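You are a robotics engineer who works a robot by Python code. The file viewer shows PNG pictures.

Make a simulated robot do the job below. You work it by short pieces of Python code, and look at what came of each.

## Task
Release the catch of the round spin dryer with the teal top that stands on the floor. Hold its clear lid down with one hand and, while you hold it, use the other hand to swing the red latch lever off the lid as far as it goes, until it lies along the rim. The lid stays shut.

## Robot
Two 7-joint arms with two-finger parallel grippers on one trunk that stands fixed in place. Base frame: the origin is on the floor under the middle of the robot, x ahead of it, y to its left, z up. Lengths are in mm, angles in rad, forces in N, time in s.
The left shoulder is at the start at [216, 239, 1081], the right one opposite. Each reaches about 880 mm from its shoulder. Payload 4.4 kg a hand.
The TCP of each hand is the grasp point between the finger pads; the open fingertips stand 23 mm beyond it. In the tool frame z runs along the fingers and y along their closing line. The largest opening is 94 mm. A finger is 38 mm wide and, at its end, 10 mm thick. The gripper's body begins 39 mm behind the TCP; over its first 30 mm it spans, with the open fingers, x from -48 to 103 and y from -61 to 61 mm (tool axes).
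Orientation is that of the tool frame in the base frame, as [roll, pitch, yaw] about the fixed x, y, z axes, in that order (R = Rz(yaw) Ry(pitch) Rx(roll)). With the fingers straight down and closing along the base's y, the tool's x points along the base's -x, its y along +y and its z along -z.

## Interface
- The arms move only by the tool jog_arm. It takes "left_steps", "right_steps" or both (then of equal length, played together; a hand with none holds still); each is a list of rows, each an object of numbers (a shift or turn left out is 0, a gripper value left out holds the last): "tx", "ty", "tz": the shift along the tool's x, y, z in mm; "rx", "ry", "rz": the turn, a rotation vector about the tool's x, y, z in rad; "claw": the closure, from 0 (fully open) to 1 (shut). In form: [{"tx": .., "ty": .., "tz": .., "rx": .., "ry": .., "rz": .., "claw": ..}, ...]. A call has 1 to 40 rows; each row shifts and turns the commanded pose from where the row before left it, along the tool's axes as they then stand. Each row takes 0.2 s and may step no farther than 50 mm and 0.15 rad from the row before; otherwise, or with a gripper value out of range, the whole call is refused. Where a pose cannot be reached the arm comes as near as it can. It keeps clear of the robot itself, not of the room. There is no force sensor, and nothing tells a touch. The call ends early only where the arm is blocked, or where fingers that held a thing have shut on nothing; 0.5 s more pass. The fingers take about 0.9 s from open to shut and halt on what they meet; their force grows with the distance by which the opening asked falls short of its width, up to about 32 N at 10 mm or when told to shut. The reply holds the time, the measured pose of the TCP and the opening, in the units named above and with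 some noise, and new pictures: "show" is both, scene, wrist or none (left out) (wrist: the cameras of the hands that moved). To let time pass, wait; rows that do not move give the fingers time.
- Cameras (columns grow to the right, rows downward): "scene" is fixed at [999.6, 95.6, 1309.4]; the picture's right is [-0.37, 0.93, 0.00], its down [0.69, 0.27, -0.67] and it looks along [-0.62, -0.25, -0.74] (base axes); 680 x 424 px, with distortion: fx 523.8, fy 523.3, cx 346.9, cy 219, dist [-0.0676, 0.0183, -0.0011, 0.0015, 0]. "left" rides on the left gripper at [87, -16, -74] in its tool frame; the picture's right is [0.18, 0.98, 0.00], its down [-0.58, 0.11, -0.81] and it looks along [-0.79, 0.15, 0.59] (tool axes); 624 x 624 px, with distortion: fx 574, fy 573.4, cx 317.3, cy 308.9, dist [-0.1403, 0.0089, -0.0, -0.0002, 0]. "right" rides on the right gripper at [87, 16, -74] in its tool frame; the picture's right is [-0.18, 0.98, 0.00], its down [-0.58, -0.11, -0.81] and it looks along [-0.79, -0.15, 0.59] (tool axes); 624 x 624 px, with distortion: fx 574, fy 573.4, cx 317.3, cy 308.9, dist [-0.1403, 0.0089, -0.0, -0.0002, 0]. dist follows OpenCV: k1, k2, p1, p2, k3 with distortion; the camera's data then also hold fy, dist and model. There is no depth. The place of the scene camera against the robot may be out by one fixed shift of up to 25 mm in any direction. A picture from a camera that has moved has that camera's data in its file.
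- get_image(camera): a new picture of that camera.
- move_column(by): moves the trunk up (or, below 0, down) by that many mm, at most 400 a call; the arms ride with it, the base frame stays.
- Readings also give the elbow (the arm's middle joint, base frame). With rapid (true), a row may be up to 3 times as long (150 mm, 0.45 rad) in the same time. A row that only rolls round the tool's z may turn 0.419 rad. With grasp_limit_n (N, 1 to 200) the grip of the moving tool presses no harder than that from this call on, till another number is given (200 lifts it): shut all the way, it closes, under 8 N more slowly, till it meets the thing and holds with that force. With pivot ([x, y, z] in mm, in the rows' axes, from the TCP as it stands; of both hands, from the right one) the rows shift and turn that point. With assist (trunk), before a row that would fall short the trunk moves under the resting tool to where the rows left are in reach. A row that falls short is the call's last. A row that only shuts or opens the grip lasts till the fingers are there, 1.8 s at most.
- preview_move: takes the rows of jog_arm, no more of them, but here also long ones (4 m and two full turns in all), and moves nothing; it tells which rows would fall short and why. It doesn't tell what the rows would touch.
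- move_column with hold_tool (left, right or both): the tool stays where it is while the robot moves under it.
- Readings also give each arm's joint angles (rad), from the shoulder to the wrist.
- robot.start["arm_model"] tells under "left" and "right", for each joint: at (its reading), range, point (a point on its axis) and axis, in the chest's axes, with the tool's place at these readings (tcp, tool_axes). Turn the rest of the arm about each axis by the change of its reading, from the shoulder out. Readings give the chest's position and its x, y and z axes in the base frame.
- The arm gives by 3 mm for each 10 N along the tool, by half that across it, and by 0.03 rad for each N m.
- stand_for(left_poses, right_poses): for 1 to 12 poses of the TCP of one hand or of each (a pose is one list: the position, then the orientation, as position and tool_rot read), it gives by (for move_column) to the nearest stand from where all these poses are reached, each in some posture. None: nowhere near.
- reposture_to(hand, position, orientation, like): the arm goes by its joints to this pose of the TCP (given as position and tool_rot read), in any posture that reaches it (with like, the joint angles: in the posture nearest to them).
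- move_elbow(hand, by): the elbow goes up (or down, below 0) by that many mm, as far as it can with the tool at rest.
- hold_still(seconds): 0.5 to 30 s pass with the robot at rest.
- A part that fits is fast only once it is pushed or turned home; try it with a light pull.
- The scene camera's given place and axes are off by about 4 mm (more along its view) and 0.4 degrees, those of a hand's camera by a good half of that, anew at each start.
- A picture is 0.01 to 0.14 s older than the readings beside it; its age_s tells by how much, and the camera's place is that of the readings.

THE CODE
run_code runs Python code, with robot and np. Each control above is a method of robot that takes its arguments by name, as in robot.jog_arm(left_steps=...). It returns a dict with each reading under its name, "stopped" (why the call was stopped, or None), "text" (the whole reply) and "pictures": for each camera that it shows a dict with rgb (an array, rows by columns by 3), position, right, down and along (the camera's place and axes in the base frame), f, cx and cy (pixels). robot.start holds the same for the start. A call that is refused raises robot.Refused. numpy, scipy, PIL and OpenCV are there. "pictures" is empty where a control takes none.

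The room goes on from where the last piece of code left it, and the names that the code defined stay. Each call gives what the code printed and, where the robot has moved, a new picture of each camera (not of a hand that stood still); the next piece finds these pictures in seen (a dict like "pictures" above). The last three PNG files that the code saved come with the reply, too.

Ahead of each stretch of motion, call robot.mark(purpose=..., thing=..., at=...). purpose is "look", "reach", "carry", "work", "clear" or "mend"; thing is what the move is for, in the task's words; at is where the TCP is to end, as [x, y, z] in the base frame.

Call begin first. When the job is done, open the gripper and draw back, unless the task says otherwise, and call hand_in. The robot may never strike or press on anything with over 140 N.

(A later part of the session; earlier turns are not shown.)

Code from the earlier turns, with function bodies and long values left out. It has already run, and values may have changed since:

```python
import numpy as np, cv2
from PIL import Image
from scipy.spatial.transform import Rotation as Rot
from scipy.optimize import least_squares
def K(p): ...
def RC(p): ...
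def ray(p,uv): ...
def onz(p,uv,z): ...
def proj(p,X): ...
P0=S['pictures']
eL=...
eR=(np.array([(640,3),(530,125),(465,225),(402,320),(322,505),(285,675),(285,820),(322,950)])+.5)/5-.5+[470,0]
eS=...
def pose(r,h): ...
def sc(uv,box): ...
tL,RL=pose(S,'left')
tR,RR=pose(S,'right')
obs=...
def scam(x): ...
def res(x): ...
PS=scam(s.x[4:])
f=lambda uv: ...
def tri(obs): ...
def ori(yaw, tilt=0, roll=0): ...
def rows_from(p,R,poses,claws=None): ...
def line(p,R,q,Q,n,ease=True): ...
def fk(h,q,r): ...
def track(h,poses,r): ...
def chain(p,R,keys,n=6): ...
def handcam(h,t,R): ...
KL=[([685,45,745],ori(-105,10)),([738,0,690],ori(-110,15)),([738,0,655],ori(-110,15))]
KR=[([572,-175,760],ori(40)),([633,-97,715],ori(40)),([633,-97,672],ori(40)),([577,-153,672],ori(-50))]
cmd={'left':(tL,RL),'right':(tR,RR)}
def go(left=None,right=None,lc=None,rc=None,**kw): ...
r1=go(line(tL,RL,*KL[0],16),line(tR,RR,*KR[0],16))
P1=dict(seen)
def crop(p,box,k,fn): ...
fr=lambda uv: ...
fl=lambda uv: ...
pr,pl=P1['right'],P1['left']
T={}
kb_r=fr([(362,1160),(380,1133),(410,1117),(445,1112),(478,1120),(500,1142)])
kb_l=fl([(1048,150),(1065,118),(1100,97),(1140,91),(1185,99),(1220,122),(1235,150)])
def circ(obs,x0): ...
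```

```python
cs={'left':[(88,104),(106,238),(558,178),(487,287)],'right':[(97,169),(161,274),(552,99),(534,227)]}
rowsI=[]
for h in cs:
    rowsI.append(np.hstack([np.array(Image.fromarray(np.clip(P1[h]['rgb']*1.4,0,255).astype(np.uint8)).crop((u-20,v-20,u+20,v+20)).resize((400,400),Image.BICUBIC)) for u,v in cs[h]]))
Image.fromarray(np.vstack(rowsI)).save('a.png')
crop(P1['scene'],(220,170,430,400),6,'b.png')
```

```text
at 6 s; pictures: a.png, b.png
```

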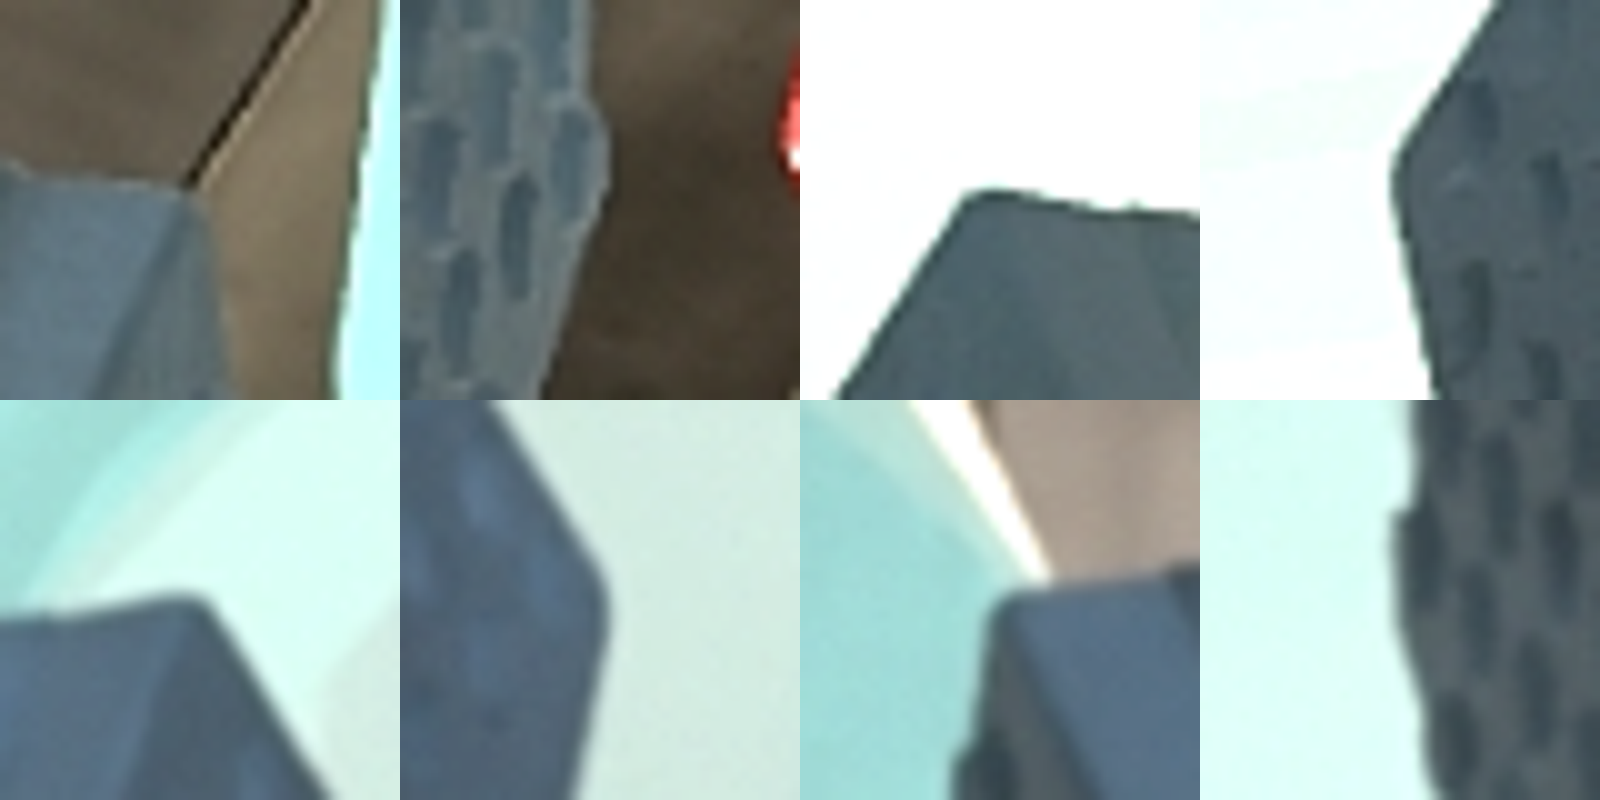

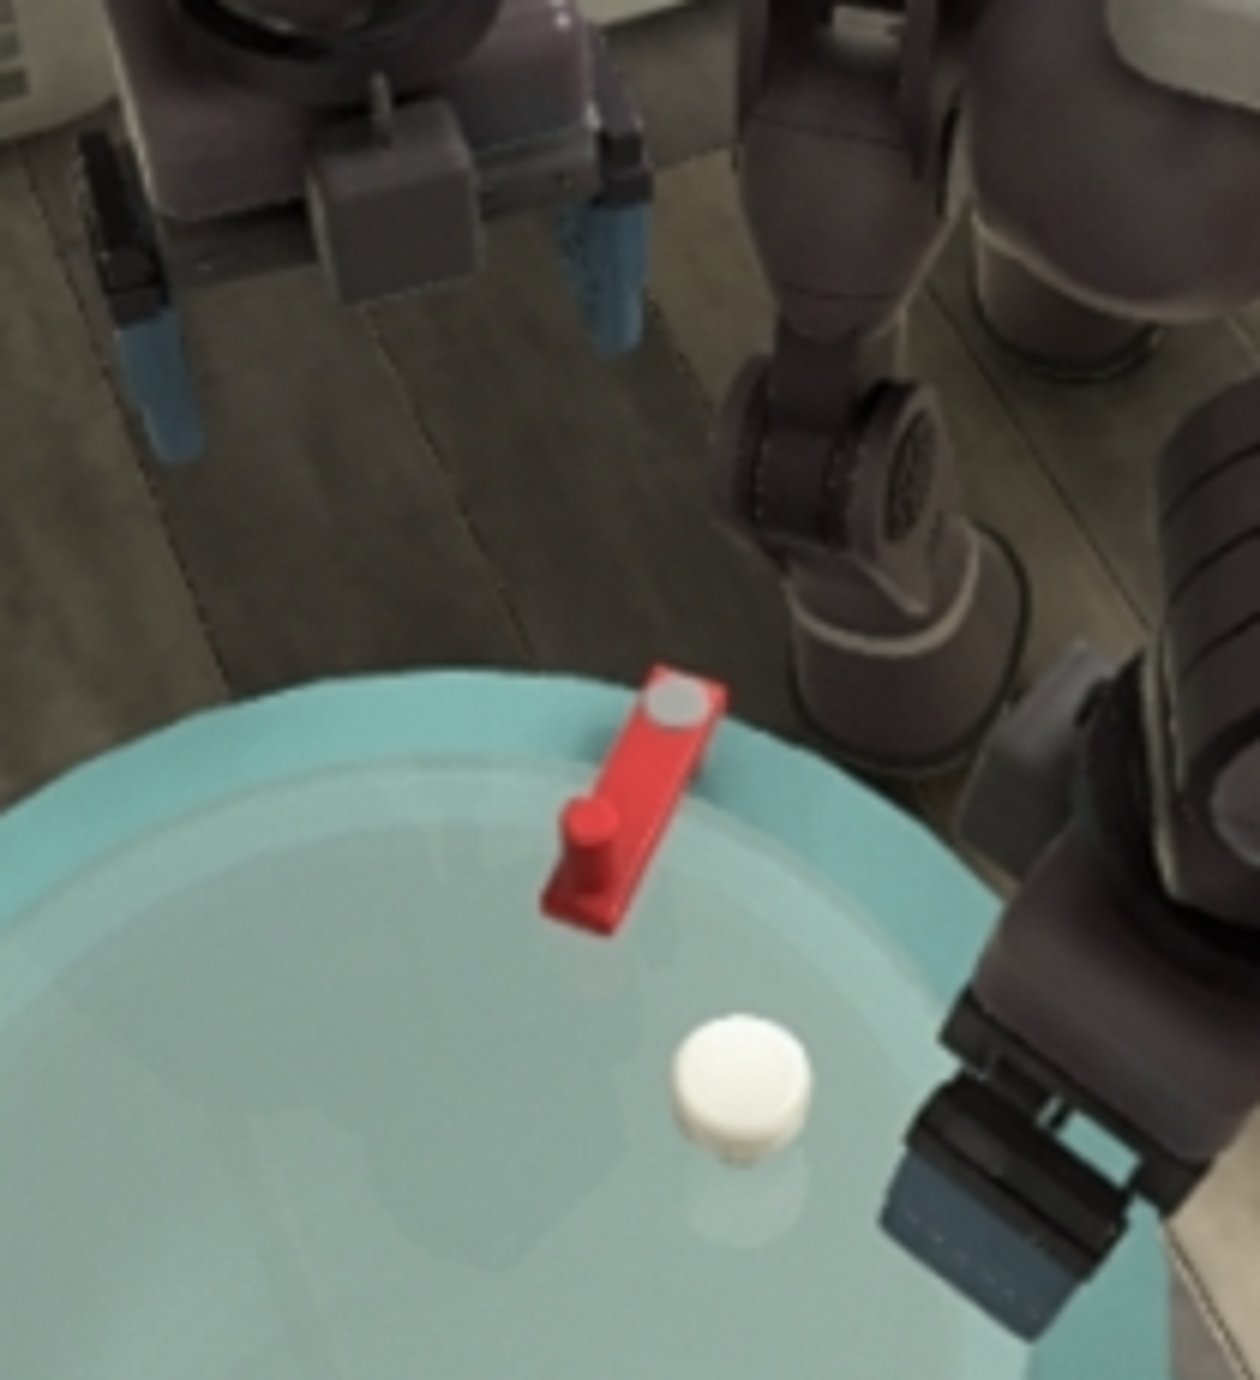

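```python
FC={'left':[((1,-1),(88,103)),((-1,-1),(106,234.5)),((1,1),(555,176)),((-1,1),(485.3,283.5))],'right':[((1,-1),(96.7,167.3)),((-1,-1),(161.7,273)),((1,1),(551.3,98)),((-1,1),(533.5,228))]}
def adj(p,x):
    p=dict(p);M=RC(p);p['position']=p['position']+M.T@x[:3]
    Q=Rot.from_rotvec(M.T@x[3:6]/1000).as_matrix()
    for k in('right','down','along'):p[k]=Q@p[k]
    return p
names=['pivot','pegtop','pegbase','knobbase','knobtop']
O=(((665,363),(236,669),(428,168)),((293,992),(718,869),(283,365)),((270,798),(735,661),None),((432,1163),(1141,156),None),((462,1352),(1137,405),(535,785)))
rimR=[(6,180),(22,128),(56,77),(110,31),(425,1),(490,36),(539,77)];rimL=[(134,2),(118,42),(108,82),(102,120),(108,168),(126,208),(183,269),(245,302),(330,326),(400,332),(460,331)]
tL1,RL1=pose(r1,'left');tR1,RR1=pose(r1,'right')
s6=lambda uv:(np.array(uv)+.5)/6-.5+[220,170]
def res(x):
    xl,xr,xs=x[:6],x[6:12],x[12:18];w,zt,g=x[18:21];c=x[21:25];X=x[25:].reshape(-1,3)
    r=[];ps=adj(P0['scene'],xs);a=adj(pr,xr);b=adj(pl,xl)
    for h,p in(('left',b),('right',a)):
        t,R=pose(r1,h)
        for (sx,sy),uv in FC[h]: r+=list((proj(p,t+R@[sx*w,sy*g,zt])[0]-uv)/1.5)
    for Xi,(u1,u2,u3),sg in zip(X,O,(.7,.7,1.5,1.5,2)):
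        r+=list((proj(a,Xi)[0]-fr(u1))/sg)+list((proj(b,Xi)[0]-fl(u2))/sg)
        if u3: r+=list((proj(ps,Xi)[0]-f(u3))/.5)
    for p,e in((adj(P0['left'],xl),eL),(adj(P0['right'],xr),eR),(ps,eS),(a,rimR),(b,rimL)):
        r+=list((np.linalg.norm(onz(p,e,c[2])[:,:2]-c[:2],axis=1)-c[3])/1.5)
    for (t,R,sx,sy),uv in zip(((tL,RL,-1,-1),(tL,RL,-1,1),(tL,RL,1,1),(tR,RR,-1,-1),(tR,RR,1,-1),(tR,RR,-1,1),(tR1,RR1,-1,-1),(tR1,RR1,-1,1)),[o[1] for o in obs]+[s6((204,458)),s6((602,355))]):
        r+=list((proj(ps,t+R@[sx*w,sy*g,zt])[0]-uv)/1.2)
    pri=np.array([2,2,3,4,4,4.])
    return np.r_[r,xl/pri,xr/pri,xs/[15,15,15,6,6,6],(w-18.5)/1,(zt-22.5)/1.5,(g-47.3)/.7]
x0=np.r_[np.zeros(18),18.5,22,47,732,-98,620,171,np.concatenate([T[n][0] for n in names])]
s=least_squares(res,x0);sd=np.sqrt(np.diag(np.linalg.inv(s.jac.T@s.jac)))
print(s.x[:18].reshape(3,6).round(1),s.x[18:25].round(1));print(dict(zip(names,s.x[25:].reshape(-1,3).round(1).tolist())));print(sd[25:].round(1),(s.fun**2).sum(),len(s.fun));print(s.fun.round(1))
XC={'left':s.x[:6],'right':s.x[6:12],'scene':s.x[12:18]};G=dict(zip(names,s.x[25:].reshape(-1,3)));C=s.x[21:25]
a=adj(pr,XC['right']);b=adj(pl,XC['left'])
print(circ([(a,kb_r),(b,kb_l)],[675,-42,630,7]))
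print('lever corners',onz(a,fr([(648,218),(820,325),(122,815)]),G['pegbase'][2]).round(1),onz(b,fl([(126,616),(822,592),(858,688),(186,713)]),G['pegbase'][2]).round(1))
```

```text
[[-0.4 -1.6  4.2  4.4 -1.2  1.1]
 [-2.   1.1 -1.1 -1.8 -6.8 -3.1]
 [-6.9 -2.5 13.  -6.7  2.5  0.3]] [ 18.4  22.4  47.8 735.5 -99.2 613.9 172.4]
{'pivot': [580.0, -98.5, 638.7], 'pegtop': [634.0, -98.6, 664.0], 'pegbase': [633.8, -98.6, 639.7], 'knobbase': [679.2, -42.0, 626.5], 'knobtop': [678.2, -42.5, 653.9]}
[0.4 0.4 1.2 0.4 0.4 1.2 0.7 0.8 1.3 0.6 0.9 1.4 0.6 0.7 1.4] 47.13077748352991 132
[ 0.3  0.3 -0.1  0.9 -0.3 -0.6  0.2 -0.9 -0.3 -0.3 -0.1 -0.2  0.2  0.2
  0.4  0.1  0.  -0.2  0.   0.4  0.5  0.8  0.2 -0.   0.1 -0.  -0.3 -0.1
  0.2 -0.2  0.3  0.1  0.2 -0.1  0.2  0.1  0.2  0.1 -1.2  0.7 -0.2  1.2
 -1.  -0.5 -1.1 -0.5 -0.3  0.1  0.4  0.8  0.6  0.5 -0.4 -0.1 -0.7 -0.1
 -0.1 -0.   0.2  0.  -0.5 -0.1  0.3  1.1 -0.1 -0.3  0.1 -0.6 -0.2 -0.2
 -0.2 -0.4  0.8  0.  -0.  -0.3 -0.2 -0.7 -0.9 -0.2  1.   2.8  1.5  0.6
  0.8 -0.4 -1.1 -0.5 -0.1 -0.   0.5 -0.1  0.  -0.8  0.5 -0.   0.  -0.8
 -0.2 -0.4 -1.1  0.5 -0.3  0.  -0.3  0.2 -0.1  0.2 -0.9  0.1 -0.3 -0.2
 -0.8  1.4  1.1 -0.3  0.3 -1.   0.6 -0.4 -0.5 -1.7 -0.8 -0.5 -0.2  0.9
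 -1.1  0.4  0.1 -0.1 -0.   0.8]
(array([679.1, -42.3, 626.2,   8. ]), array([-0.1, -0.1,  0. ,  0.1, -0. , -0.1,  0.1, -0. ,  0. , -0. , -0. ,
        0. ,  0.1]))
lever corners [[ 570.2 -108.9  639.7]
 [ 570.3  -90.9  639.7]
 [ 642.6 -109.2  639.7]] [[ 572.7  -86.3  639.7]
 [ 644.7  -86.8  639.7]
 [ 645.5 -104.2  639.7]
 [ 572.2 -104.7  639.7]]
at 6 s; pictures: none, as the robot has not moved
```

```python
def bez(p,R,c,q,Q,n):
    rv=Rot.from_matrix(R.T@Q).as_rotvec();o=[];c=np.array(c,float);q=np.array(q,float)
    for i in range(1,n+1):
        s=i/n;s=0.4*s+0.6*(3*s*s-2*s**3)
        o.append(((1-s)**2*p+2*s*(1-s)*c+s*s*q,R@Rot.from_rotvec(rv*s).as_matrix()))
    return o
QL=ori(-110,15)
Lp=bez(*cmd['left'],[738,-3,720],[738,-3,659],QL,9)+[(np.array([738,-3,z],float),QL) for z in(655,651,648)]
Rp=bez(*cmd['right'],[625,-110,740],[634,-98.5,698],ori(40),12)
robot.mark(purpose='work',thing='clear lid: hold it down',at=[738,-3,648])
r2=go(Lp,Rp,[min(1,(i+1)/5) for i in range(12)],[min(.6,.6*(i+1)/8) for i in range(12)])
```

```text
clock: 10.0
left_position: [739.0, -2.2, 654.4]
left_tool_rot: [3.137, 0.253, 1.221]
left_finger_gap: 0.0
left_joint angles: [1.569, 0.546, -1.213, 1.176, 1.363, -1.182, -1.007]
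left_elbow: [541.0, 294.1, 907.6]
right_position: [633.4, -98.3, 699.0]
right_tool_rot: [-3.14, -0.003, -2.444]
right_finger_gap: 37.4
right_joint angles: [1.258, 0.763, -0.923, 1.806, -2.182, 1.623, -2.679]
right_elbow: [471.8, -405.2, 864.5]
left joints allow a turn about the tool's z of: [1.92, -4.538]
right joints allow a turn about the tool's z of: [6.109, -0.349]
trunk travel left (down, up): [-95.0, 293.0]
chest position: [168.2, -0.1, 1085.9]
chest axes: [[0.8431, -0.0001, -0.5377], [0.0, 1.0, -0.0001], [0.5377, 0.0001, 0.8431]]
left err [1.  0.8 6.4] [ 0.007 -0.007  0.   ]
right err [-0.6  0.2  1. ] [-0.003  0.001 -0.001]
at 10 s; pictures: scene, right, left
```

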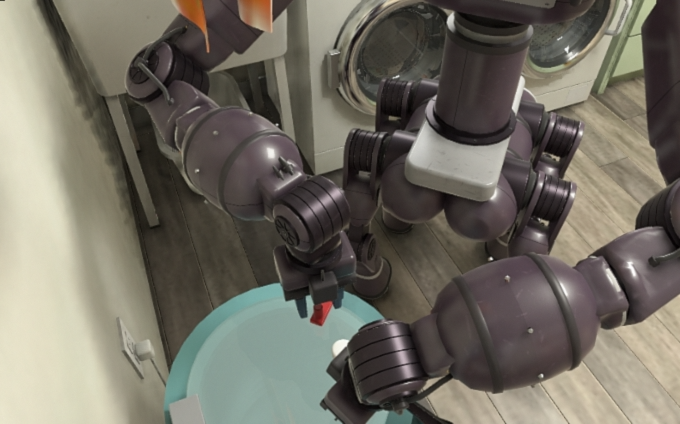

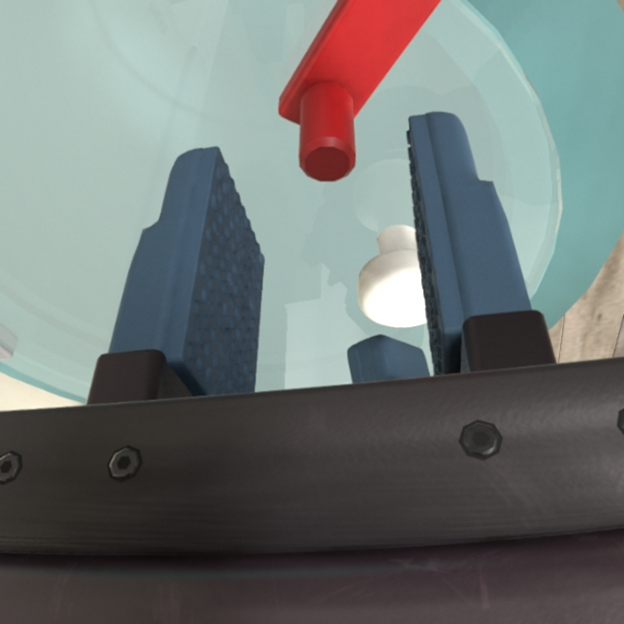

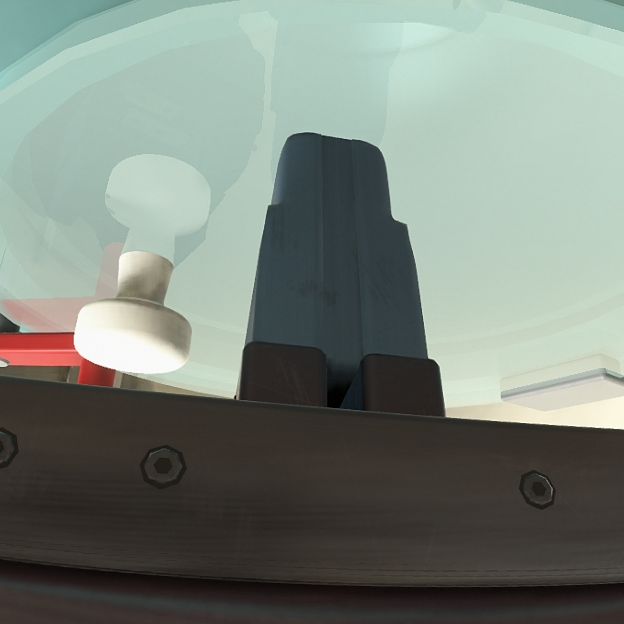

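```python
P2=dict(seen)
a2=adj(P2['right'],XC['right']);b2=adj(P2['left'],XC['left'])
for n in names: print(n,proj(a2,G[n]).round(1),proj(b2,G[n]).round(1))
print(tri([(a2,(327.5,163.5)),(a,fr((293,992))),(b,fl((718,869)))]))
crop(P2['left'],(0,140,260,400),4,'a.png')
crop(P2['right'],(260,0,600,400),3,'b.png')
Image.fromarray(np.hstack([P1['scene']['rgb'][280:424,160:360],P2['scene']['rgb'][280:424,160:360]])).resize((1600,576),Image.BICUBIC).save('c.png')
```

```text
pivot [[451.8 -83.6]] [[ -9.5 357.4]]
pegtop [[326.9 157.9]] [[ 90.  420.7]]
pegbase [[326.9  99.9]] [[100.1 360.2]]
knobbase [[398.5 237.3]] [[147.1 259.9]]
knobtop [[405.3 293.7]] [[129.7 348.4]]
(array([634.4, -98.2, 664.3]), [[0.1, -3.1], [0.4, 1.4], [0.6, 0.1]])
at 10 s; pictures: a.png, b.png, c.png
```

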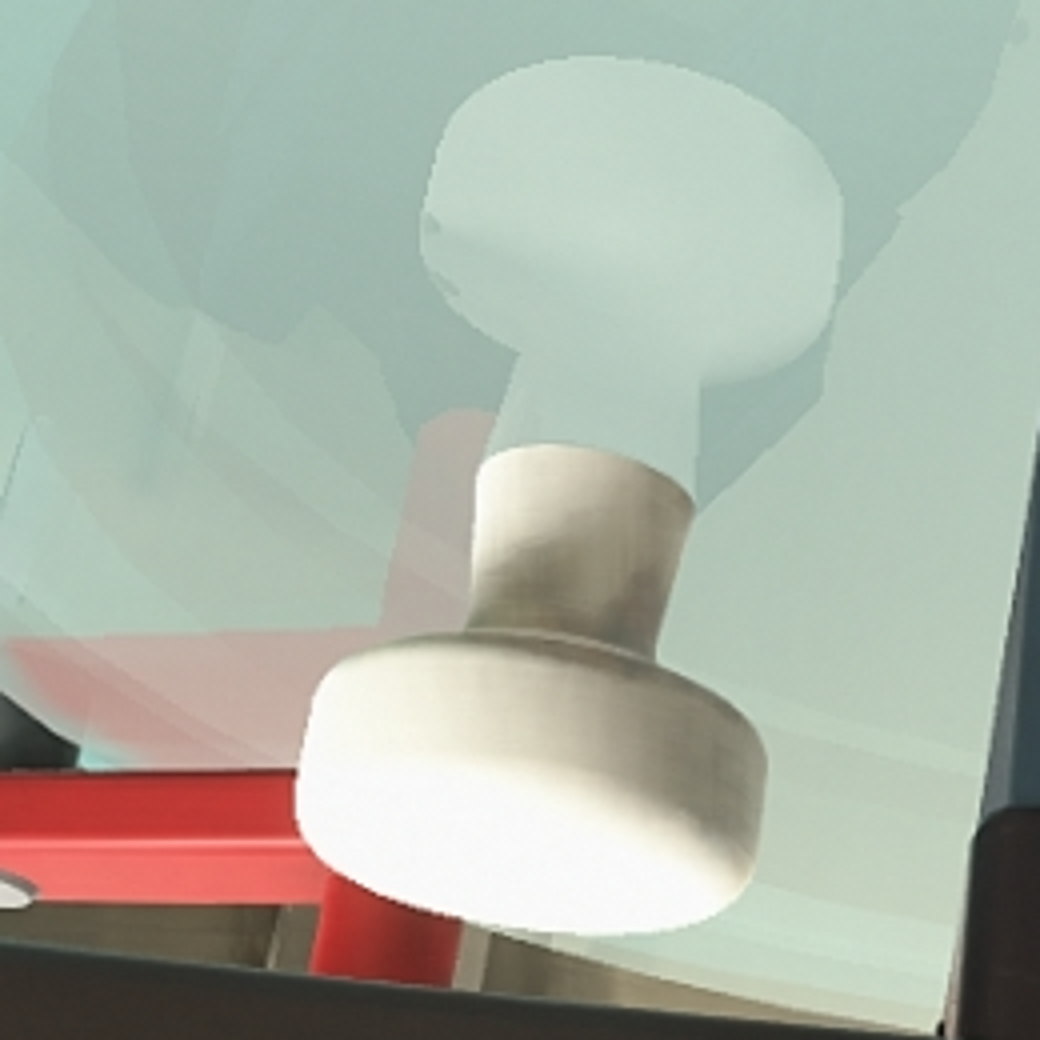

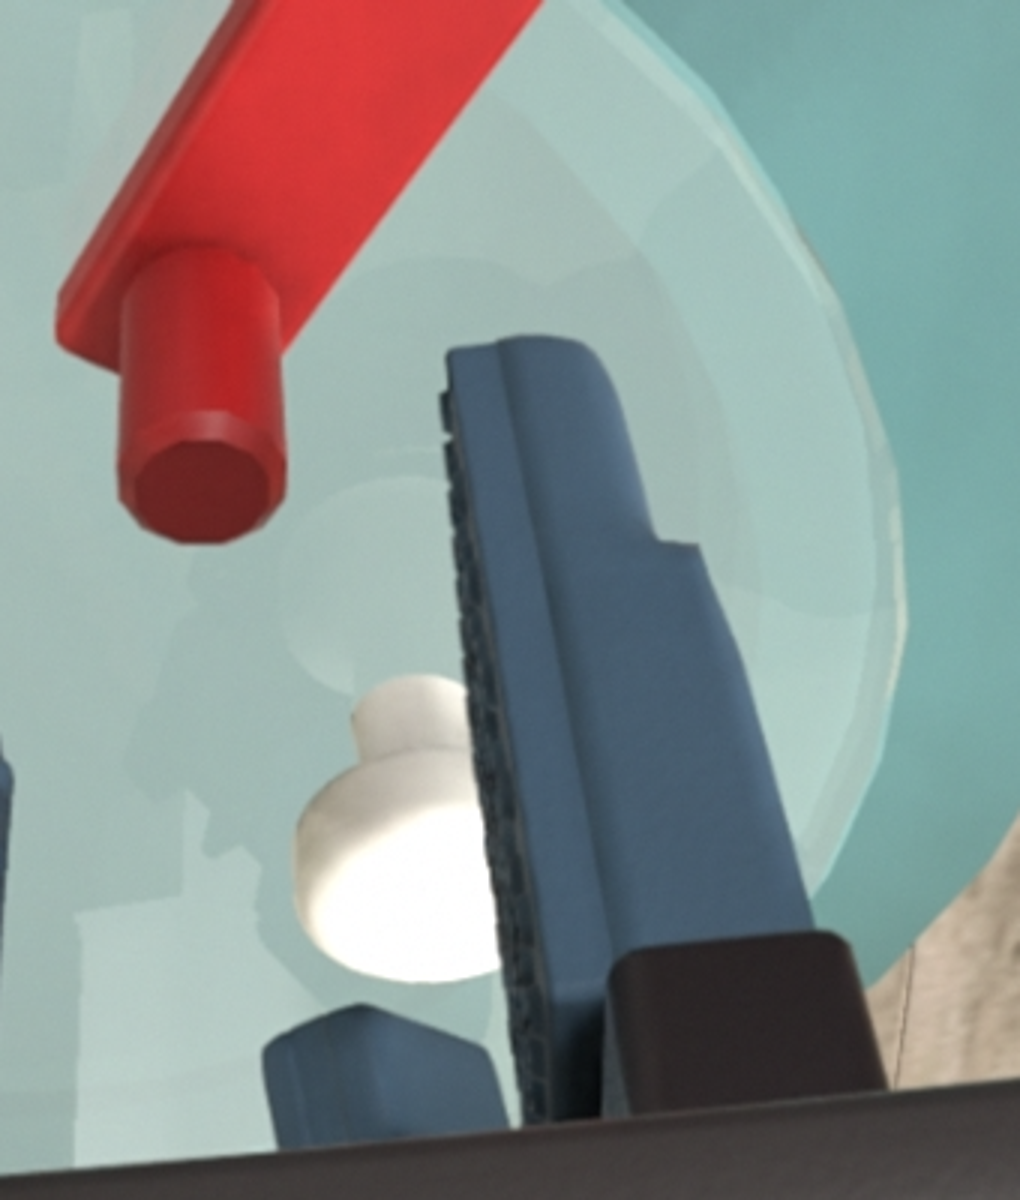

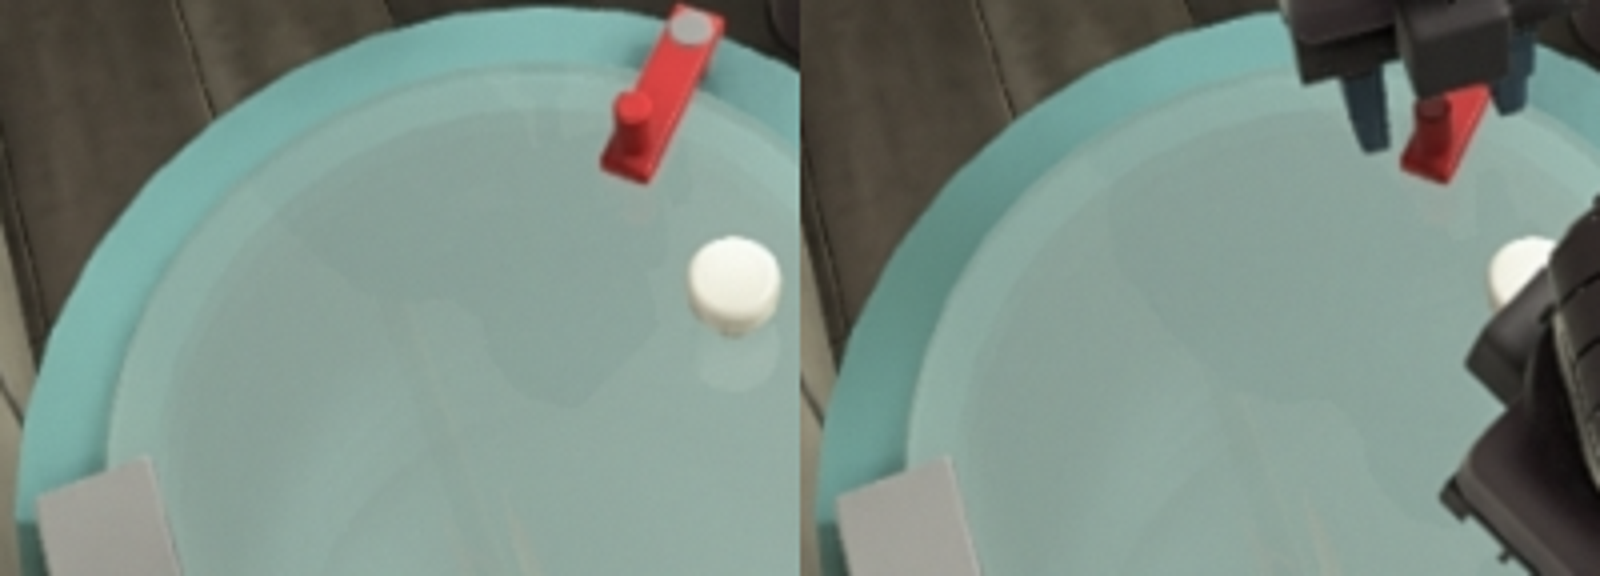

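```python
PV=np.array([580.0,-98.4,0]);PEG=np.array([634.3,-98.4,667.])
robot.mark(purpose='reach',thing='red latch lever',at=PEG.tolist())
Rp=line(*cmd['right'],PEG,ori(40),4)
r3=go(right=Rp+[Rp[-1]],rc=[.62,.66,.7,.72,1],grasp_limit_n=12,show='wrist')
def arc(deg):
    Z=Rot.from_euler('z',deg,degrees=True).as_matrix()
    return (PV+Z@(PEG-PV),ori(40+deg))
Image.fromarray(r3['pictures']['right']['rgb']).save('a.png')
if r3['stopped'] is None and 8<r3['right_finger_gap']<17 and r3['left_position'][2]-648>4:
    robot.mark(purpose='work',thing='red latch lever',at=arc(-90)[0].round(0).tolist())
    r4=go(right=[arc(-2),arc(-5)])
```

```text
clock: 13.0
left_position: [739.0, -2.2, 654.4]
left_tool_rot: [3.137, 0.253, 1.221]
left_finger_gap: 0.0
left_joint angles: [1.569, 0.548, -1.213, 1.178, 1.363, -1.182, -1.005]
left_elbow: [541.0, 294.1, 907.6]
right_position: [635.0, -97.4, 667.3]
right_tool_rot: [-3.142, 0.005, -2.445]
right_finger_gap: 14.0
right_joint angles: [1.237, 0.745, -0.956, 1.751, -2.218, 1.555, -2.702]
right_elbow: [466.4, -402.5, 849.9]
right joints allow a turn about the tool's z of: [6.283, -0.349]
trunk travel left (down, up): [-95.0, 293.0]
chest position: [168.6, -0.1, 1085.8]
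chest axes: [[0.8428, 0.0, -0.5382], [0.0, 1.0, -0.0001], [0.5382, 0.0001, 0.8428]]
left err [1.  0.8 6.4] [ 0.007 -0.007  0.   ]
right err [0.7 1.  0.3] [ 0.004 -0.004 -0.002]
clock: 13.8
left_position: [739.0, -2.2, 654.4]
left_tool_rot: [3.137, 0.255, 1.221]
left_finger_gap: 0.0
left_joint angles: [1.569, 0.548, -1.213, 1.178, 1.363, -1.182, -1.005]
left_elbow: [542.8, 293.6, 906.6]
right_position: [633.7, -102.3, 667.6]
right_tool_rot: [3.14, 0.005, -2.527]
right_finger_gap: 13.9
right_joint angles: [1.223, 0.75, -0.941, 1.756, -2.224, 1.559, -2.63]
right_elbow: [462.8, -405.6, 849.3]
right joints allow a turn about the tool's z of: [6.109, -0.524]
trunk travel left (down, up): [-95.0, 293.0]
chest position: [168.6, -0.0, 1085.8]
chest axes: [[0.8429, 0.0, -0.5381], [-0.0001, 1.0, -0.0002], [0.5381, 0.0002, 0.8429]]
left err [1.  0.8 6.4] [ 0.005 -0.006  0.   ]
right err [-0.4  0.8  0.6] [ 0.004 -0.003  0.004]
at 14 s; pictures: scene, right, a.png
```

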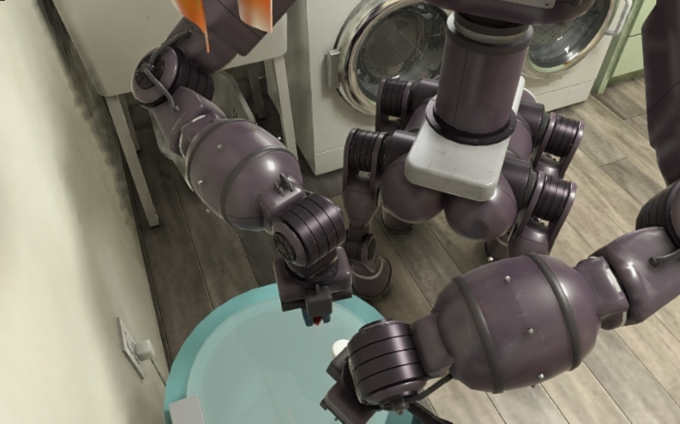

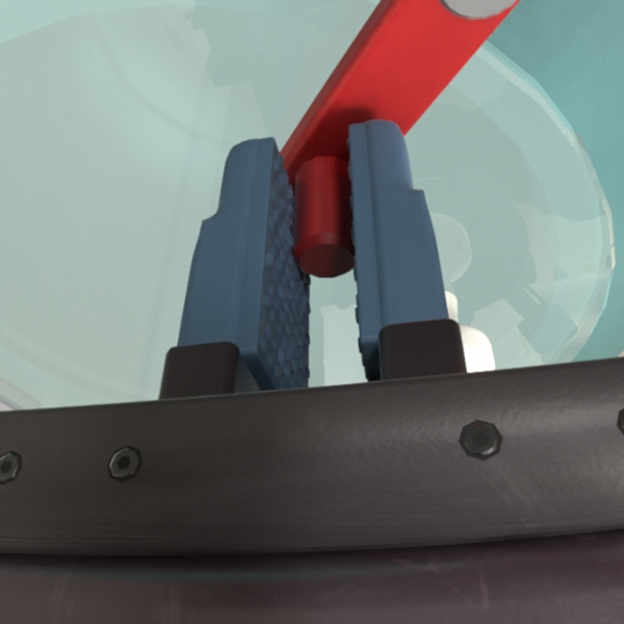

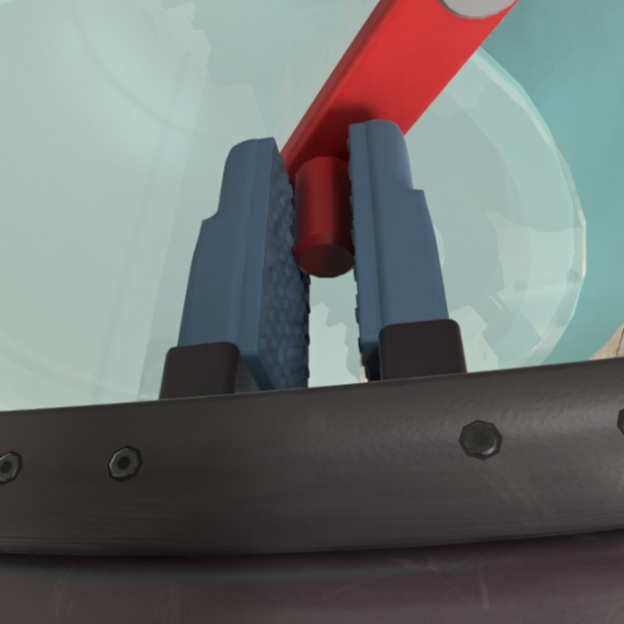

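```python
r5=go(right=[arc(d) for d in(-10,-17,-25,-33,-41,-49,-57,-65,-72,-78,-83,-87,-90)])
```

```text
clock: 18.8
left_position: [739.0, -2.3, 654.4]
left_tool_rot: [3.137, 0.253, 1.221]
left_finger_gap: 0.0
left_joint angles: [1.569, 0.548, -1.213, 1.178, 1.363, -1.183, -1.005]
left_elbow: [543.8, 296.3, 905.4]
right_position: [580.2, -154.5, 666.7]
right_tool_rot: [-3.14, 0.008, 2.268]
right_finger_gap: 13.9
right_joint angles: [0.937, 0.752, -0.682, 1.955, -2.377, 1.714, -1.246]
right_elbow: [379.1, -438.5, 801.8]
right joints allow a turn about the tool's z of: [4.712, -2.094]
trunk travel left (down, up): [-95.0, 293.0]
chest position: [168.7, -0.2, 1085.9]
chest axes: [[0.8429, 0.0, -0.5381], [0.0, 1.0, 0.0], [0.5381, 0.0, 0.8429]]
left err [1.  0.7 6.4] [ 0.007 -0.007  0.   ]
right err [ 0.2 -1.8 -0.3] [-0.007 -0.004 -0.001]
at 19 s; pictures: scene, right
```

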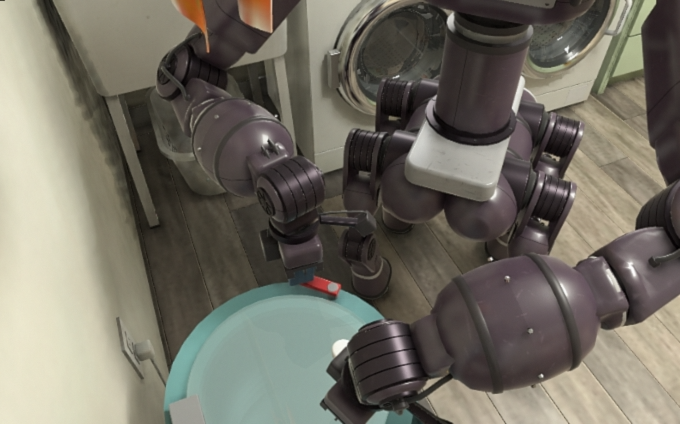

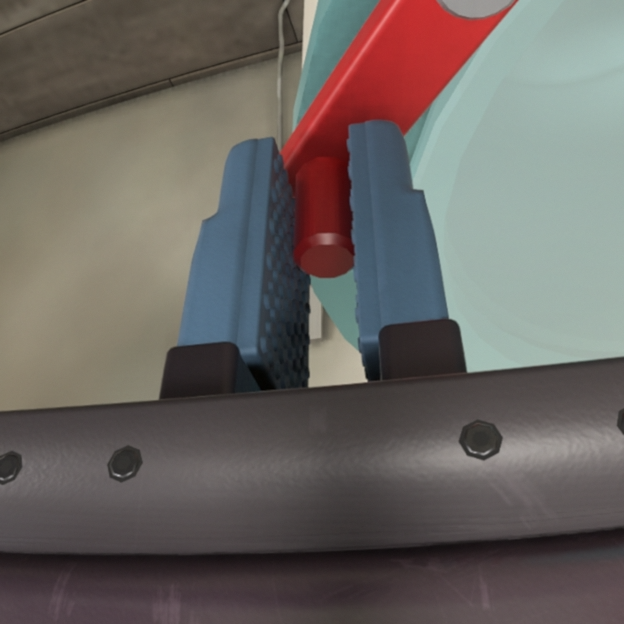

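```python
P5=dict(seen)
r6=go(right=[arc(-92.5),arc(-94.5)],show='both')
P6=r6['pictures']
Image.fromarray(np.hstack([P5['scene']['rgb'][255:315,280:350],P6['scene']['rgb'][255:315,280:350]])).resize((1540,660),Image.BICUBIC).save('c.png')
```

```text
clock: 19.6
left_position: [739.1, -2.3, 654.4]
left_tool_rot: [3.14, 0.254, 1.223]
left_finger_gap: 0.0
left_joint angles: [1.569, 0.548, -1.213, 1.18, 1.365, -1.185, -1.005]
left_elbow: [544.4, 297.0, 904.8]
right_position: [579.7, -154.1, 666.8]
right_tool_rot: [3.137, 0.011, 2.187]
right_finger_gap: 13.9
right_joint angles: [0.925, 0.74, -0.668, 1.96, -2.395, 1.724, -1.173]
right_elbow: [376.0, -431.9, 801.2]
right joints allow a turn about the tool's z of: [4.538, -2.094]
trunk travel left (down, up): [-95.0, 293.0]
chest position: [170.7, -0.5, 1087.4]
chest axes: [[0.8427, 0.0, -0.5384], [0.0, 1.0, 0.0], [0.5384, 0.0, 0.8427]]
left err [1.1 0.7 6.4] [ 0.007 -0.004  0.002]
right err [ 4.  -1.6 -0.2] [-0.006 -0.01  -0.003]
at 20 s; pictures: scene, right, c.png
```

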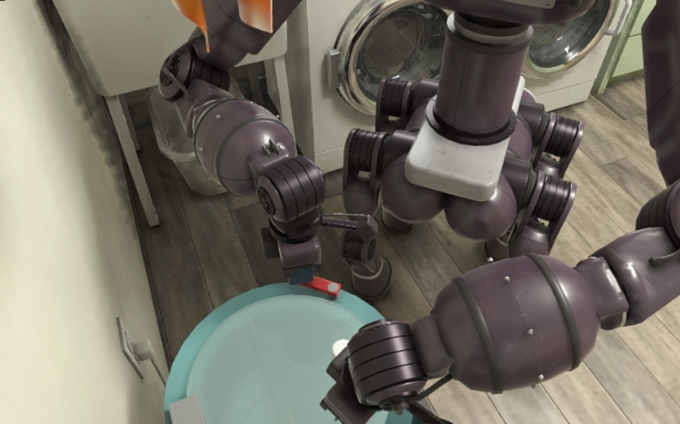

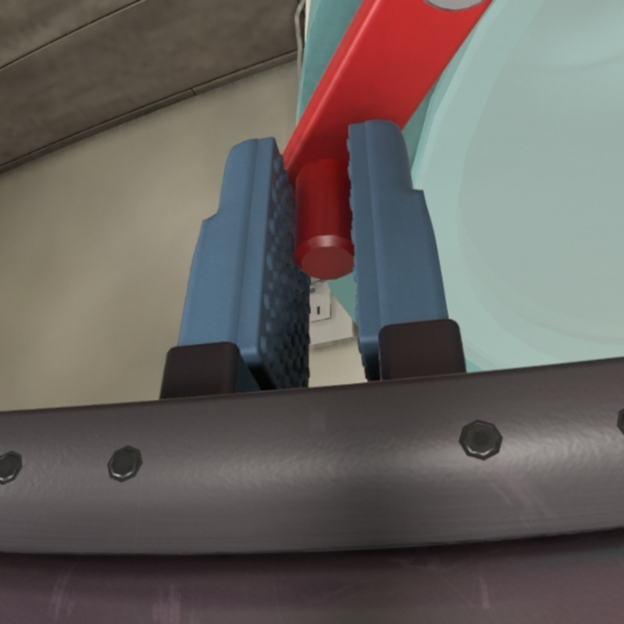

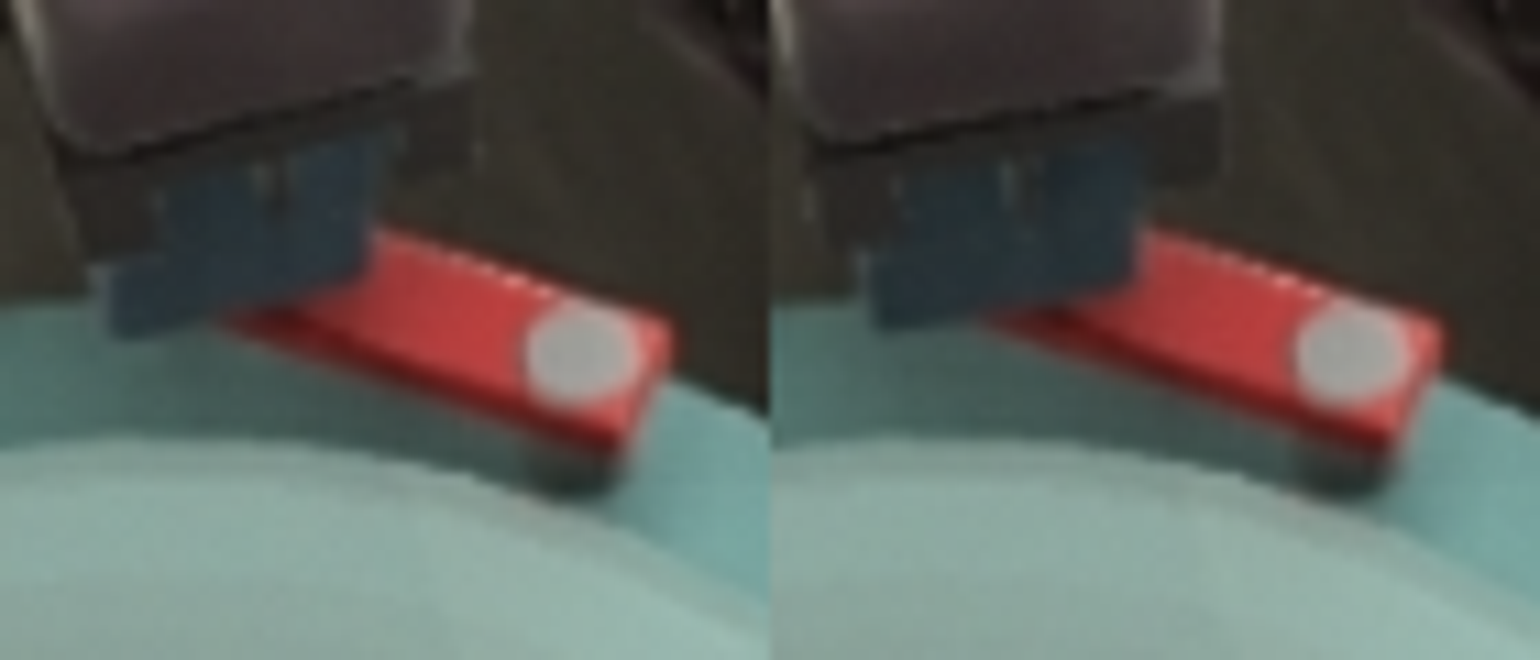

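```python
p,Q=cmd['right'];end=np.array([565,-175,775.])
robot.mark(purpose='clear',thing='red latch lever',at=end.tolist())
Rp=[(p,Q)]+bez(p,Q,p+[0,0,70],end,Q,6)
r7=go(right=Rp,rc=[.55,.4,.2,0,0,0,0])
```

```text
clock: 22.6
left_position: [739.0, -2.2, 654.4]
left_tool_rot: [3.136, 0.255, 1.223]
left_finger_gap: 0.0
left_joint angles: [1.571, 0.55, -1.213, 1.182, 1.363, -1.183, -1.004]
left_elbow: [543.0, 295.0, 905.0]
right_position: [565.6, -175.2, 775.5]
right_tool_rot: [3.139, 0.004, 2.188]
right_finger_gap: 93.8
right_joint angles: [1.107, 0.99, -0.717, 2.189, -2.075, 1.759, -0.967]
right_elbow: [424.9, -486.1, 885.2]
right joints allow a turn about the tool's z of: [4.014, -2.094]
trunk travel left (down, up): [-95.0, 293.0]
chest position: [170.3, -0.3, 1087.0]
chest axes: [[0.8421, -0.0001, -0.5393], [0.0, 1.0, -0.0002], [0.5393, 0.0001, 0.8421]]
left err [1.  0.8 6.4] [ 0.005 -0.007  0.003]
right err [ 0.6 -0.2  0.5] [-0.002 -0.004 -0.002]
at 23 s; pictures: scene, right
```

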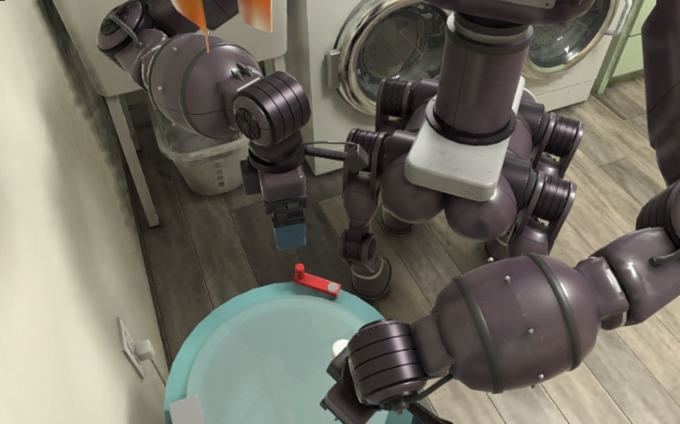

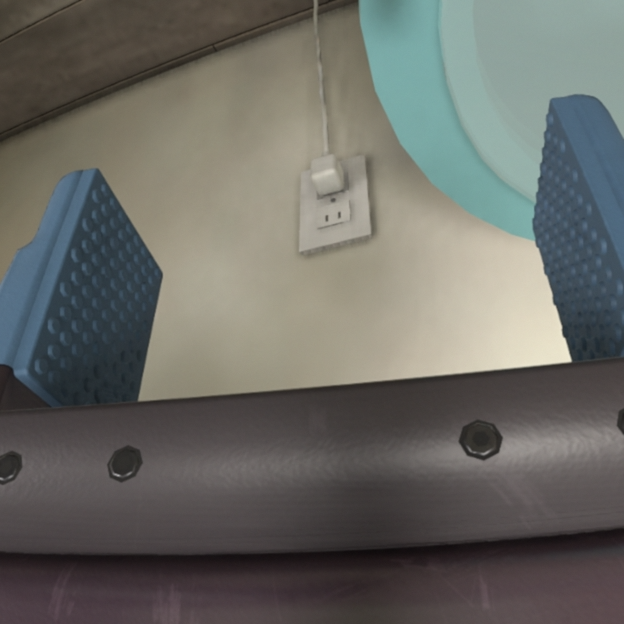

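```python
P7=dict(seen);ps=adj(P7['scene'],XC['scene'])
A=np.array(Image.fromarray(np.hstack([P6['scene']['rgb'][255:315,280:350],P7['scene']['rgb'][255:315,280:350]])).resize((1540,660),Image.BICUBIC))
for d in(-85,-90,-95):
    X=arc(d)[0].copy();X[2]=664;u=(proj(ps,X)[0]+.5-[280,255])*11+[770,0]
    cv2.circle(A,tuple(u.astype(int)),3,(255,255,0),-1)
Image.fromarray(A).save('c.png')
```

```text
at 23 s; pictures: c.png
```

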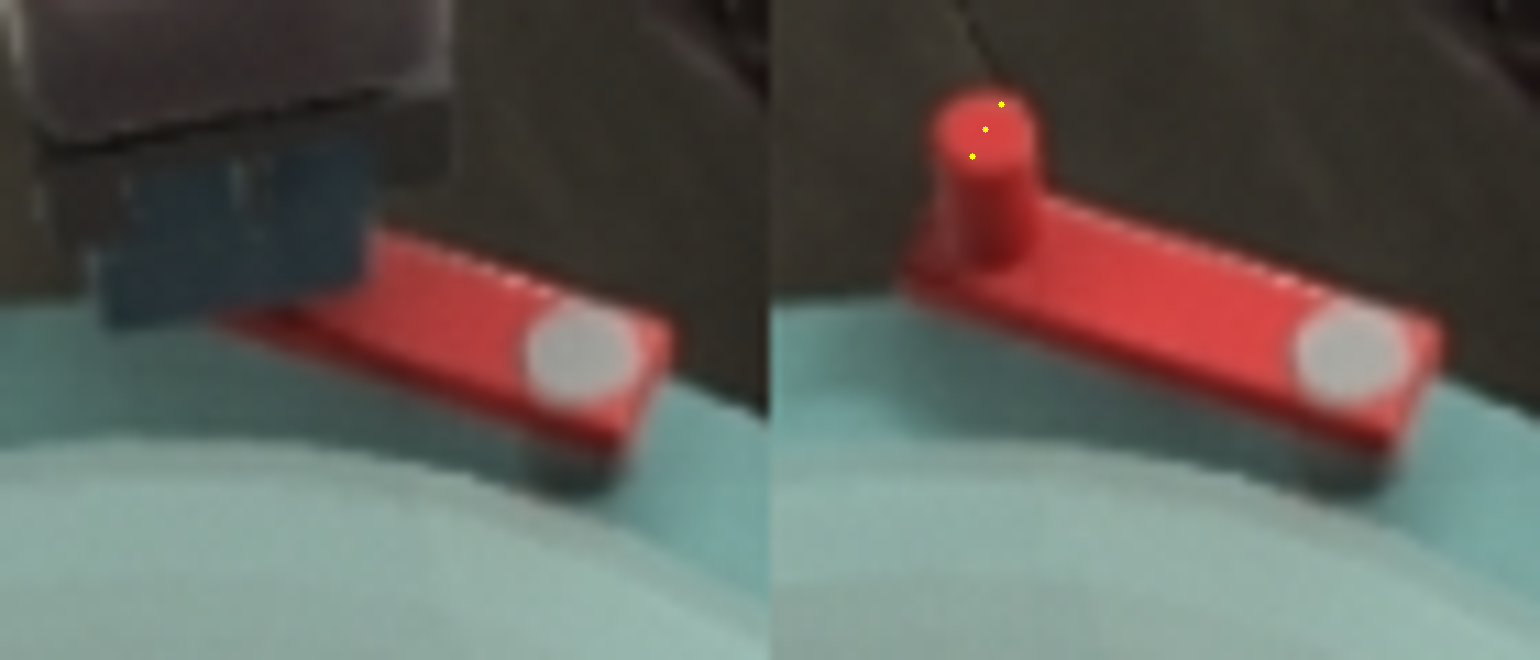

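```python
p,Q=cmd['left'];end=np.array([695,55,780.])
robot.mark(purpose='clear',thing='clear lid',at=end.tolist())
Lp=[(p+[0,0,5],Q)]+bez(p+[0,0,5],Q,p+[0,0,70],end,Q,8)
r8=go(left=Lp,lc=[1,1,1,.8,.55,.3,0,0,0],show='both')
P8=r8['pictures']
Image.fromarray(np.hstack([P0['scene']['rgb'][250:424,150:440],P8['scene']['rgb'][250:424,150:440]])).resize((1740,522),Image.BICUBIC).save('c.png')
print('knob as shut, predicted in left picture',proj(adj(P8['left'],XC['left']),[G['knobbase'],G['knobtop']]).round(0))
```

```text
clock: 24.9
left_position: [696.8, 54.8, 780.9]
left_tool_rot: [-3.141, 0.264, 1.22]
left_finger_gap: 93.9
left_joint angles: [1.602, 0.85, -1.124, 1.656, 1.442, -1.335, -0.813]
left_elbow: [537.4, 396.0, 964.6]
right_position: [567.0, -174.4, 773.7]
right_tool_rot: [3.139, 0.004, 2.188]
right_finger_gap: 93.8
right_joint angles: [1.107, 0.99, -0.719, 2.189, -2.075, 1.759, -0.967]
right_elbow: [423.1, -487.9, 887.8]
left joints allow a turn about the tool's z of: [2.094, -3.84]
trunk travel left (down, up): [-95.0, 293.0]
chest position: [171.1, -0.4, 1087.2]
chest axes: [[0.8422, 0.0, -0.5391], [0.0, 1.0, 0.0], [0.5391, 0.0001, 0.8422]]
left err [ 1.8 -0.2  0.9] [-0.002  0.001 -0.002]
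right err [ 2.   0.6 -1.3] [-0.002 -0.004 -0.002]
knob as shut, predicted in left picture [[333.  67.]
 [328. 113.]]
at 25 s; pictures: scene, left, c.png
```

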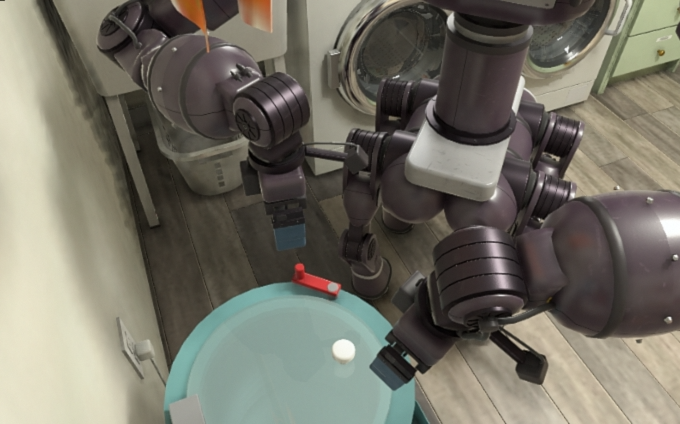

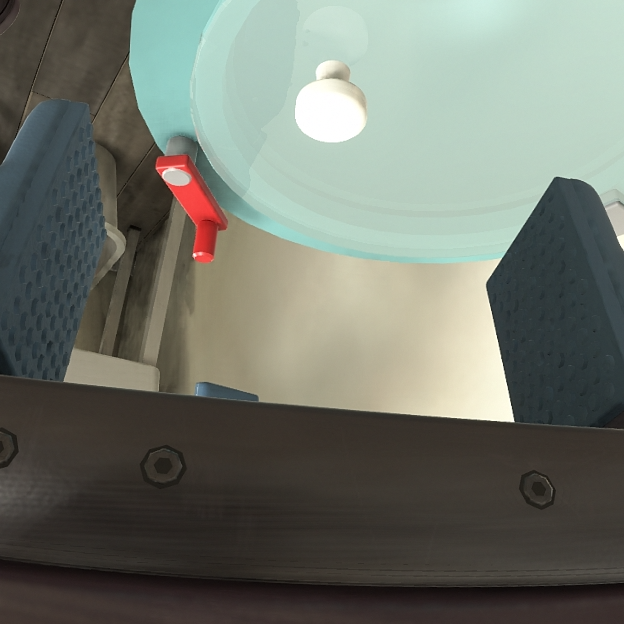

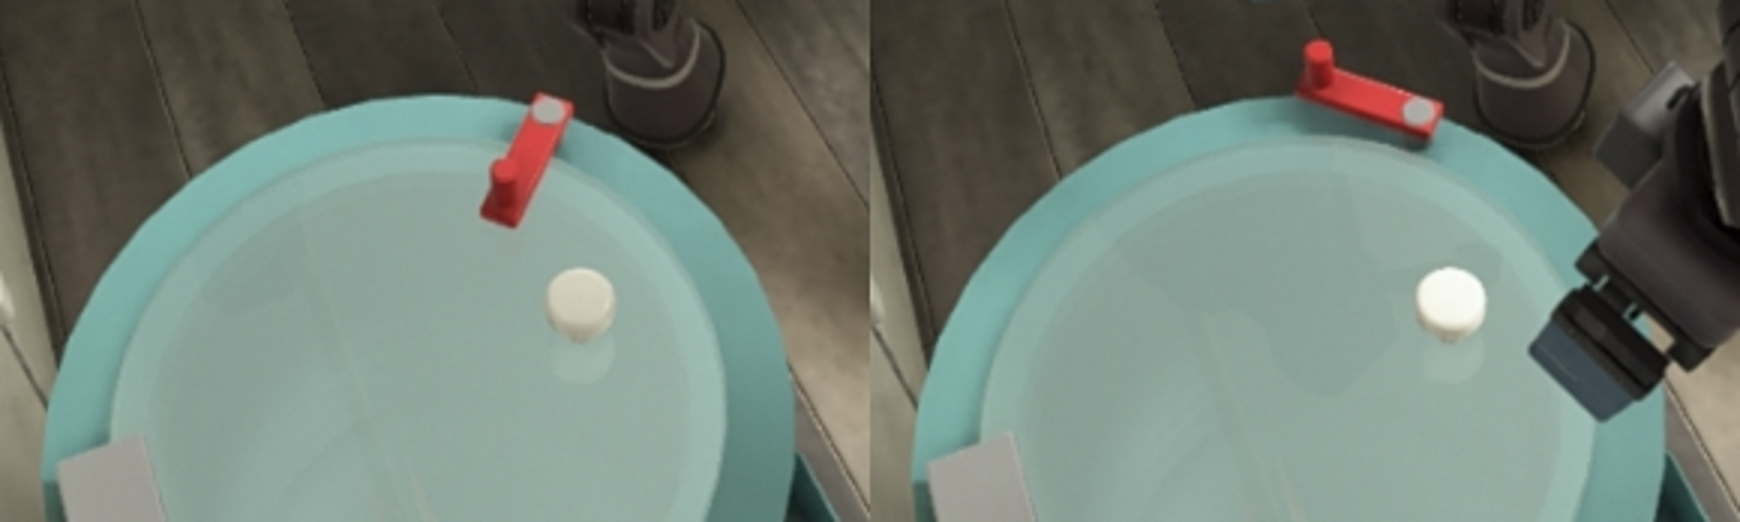

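Request:
hand_in()

```text
Handed in.
```

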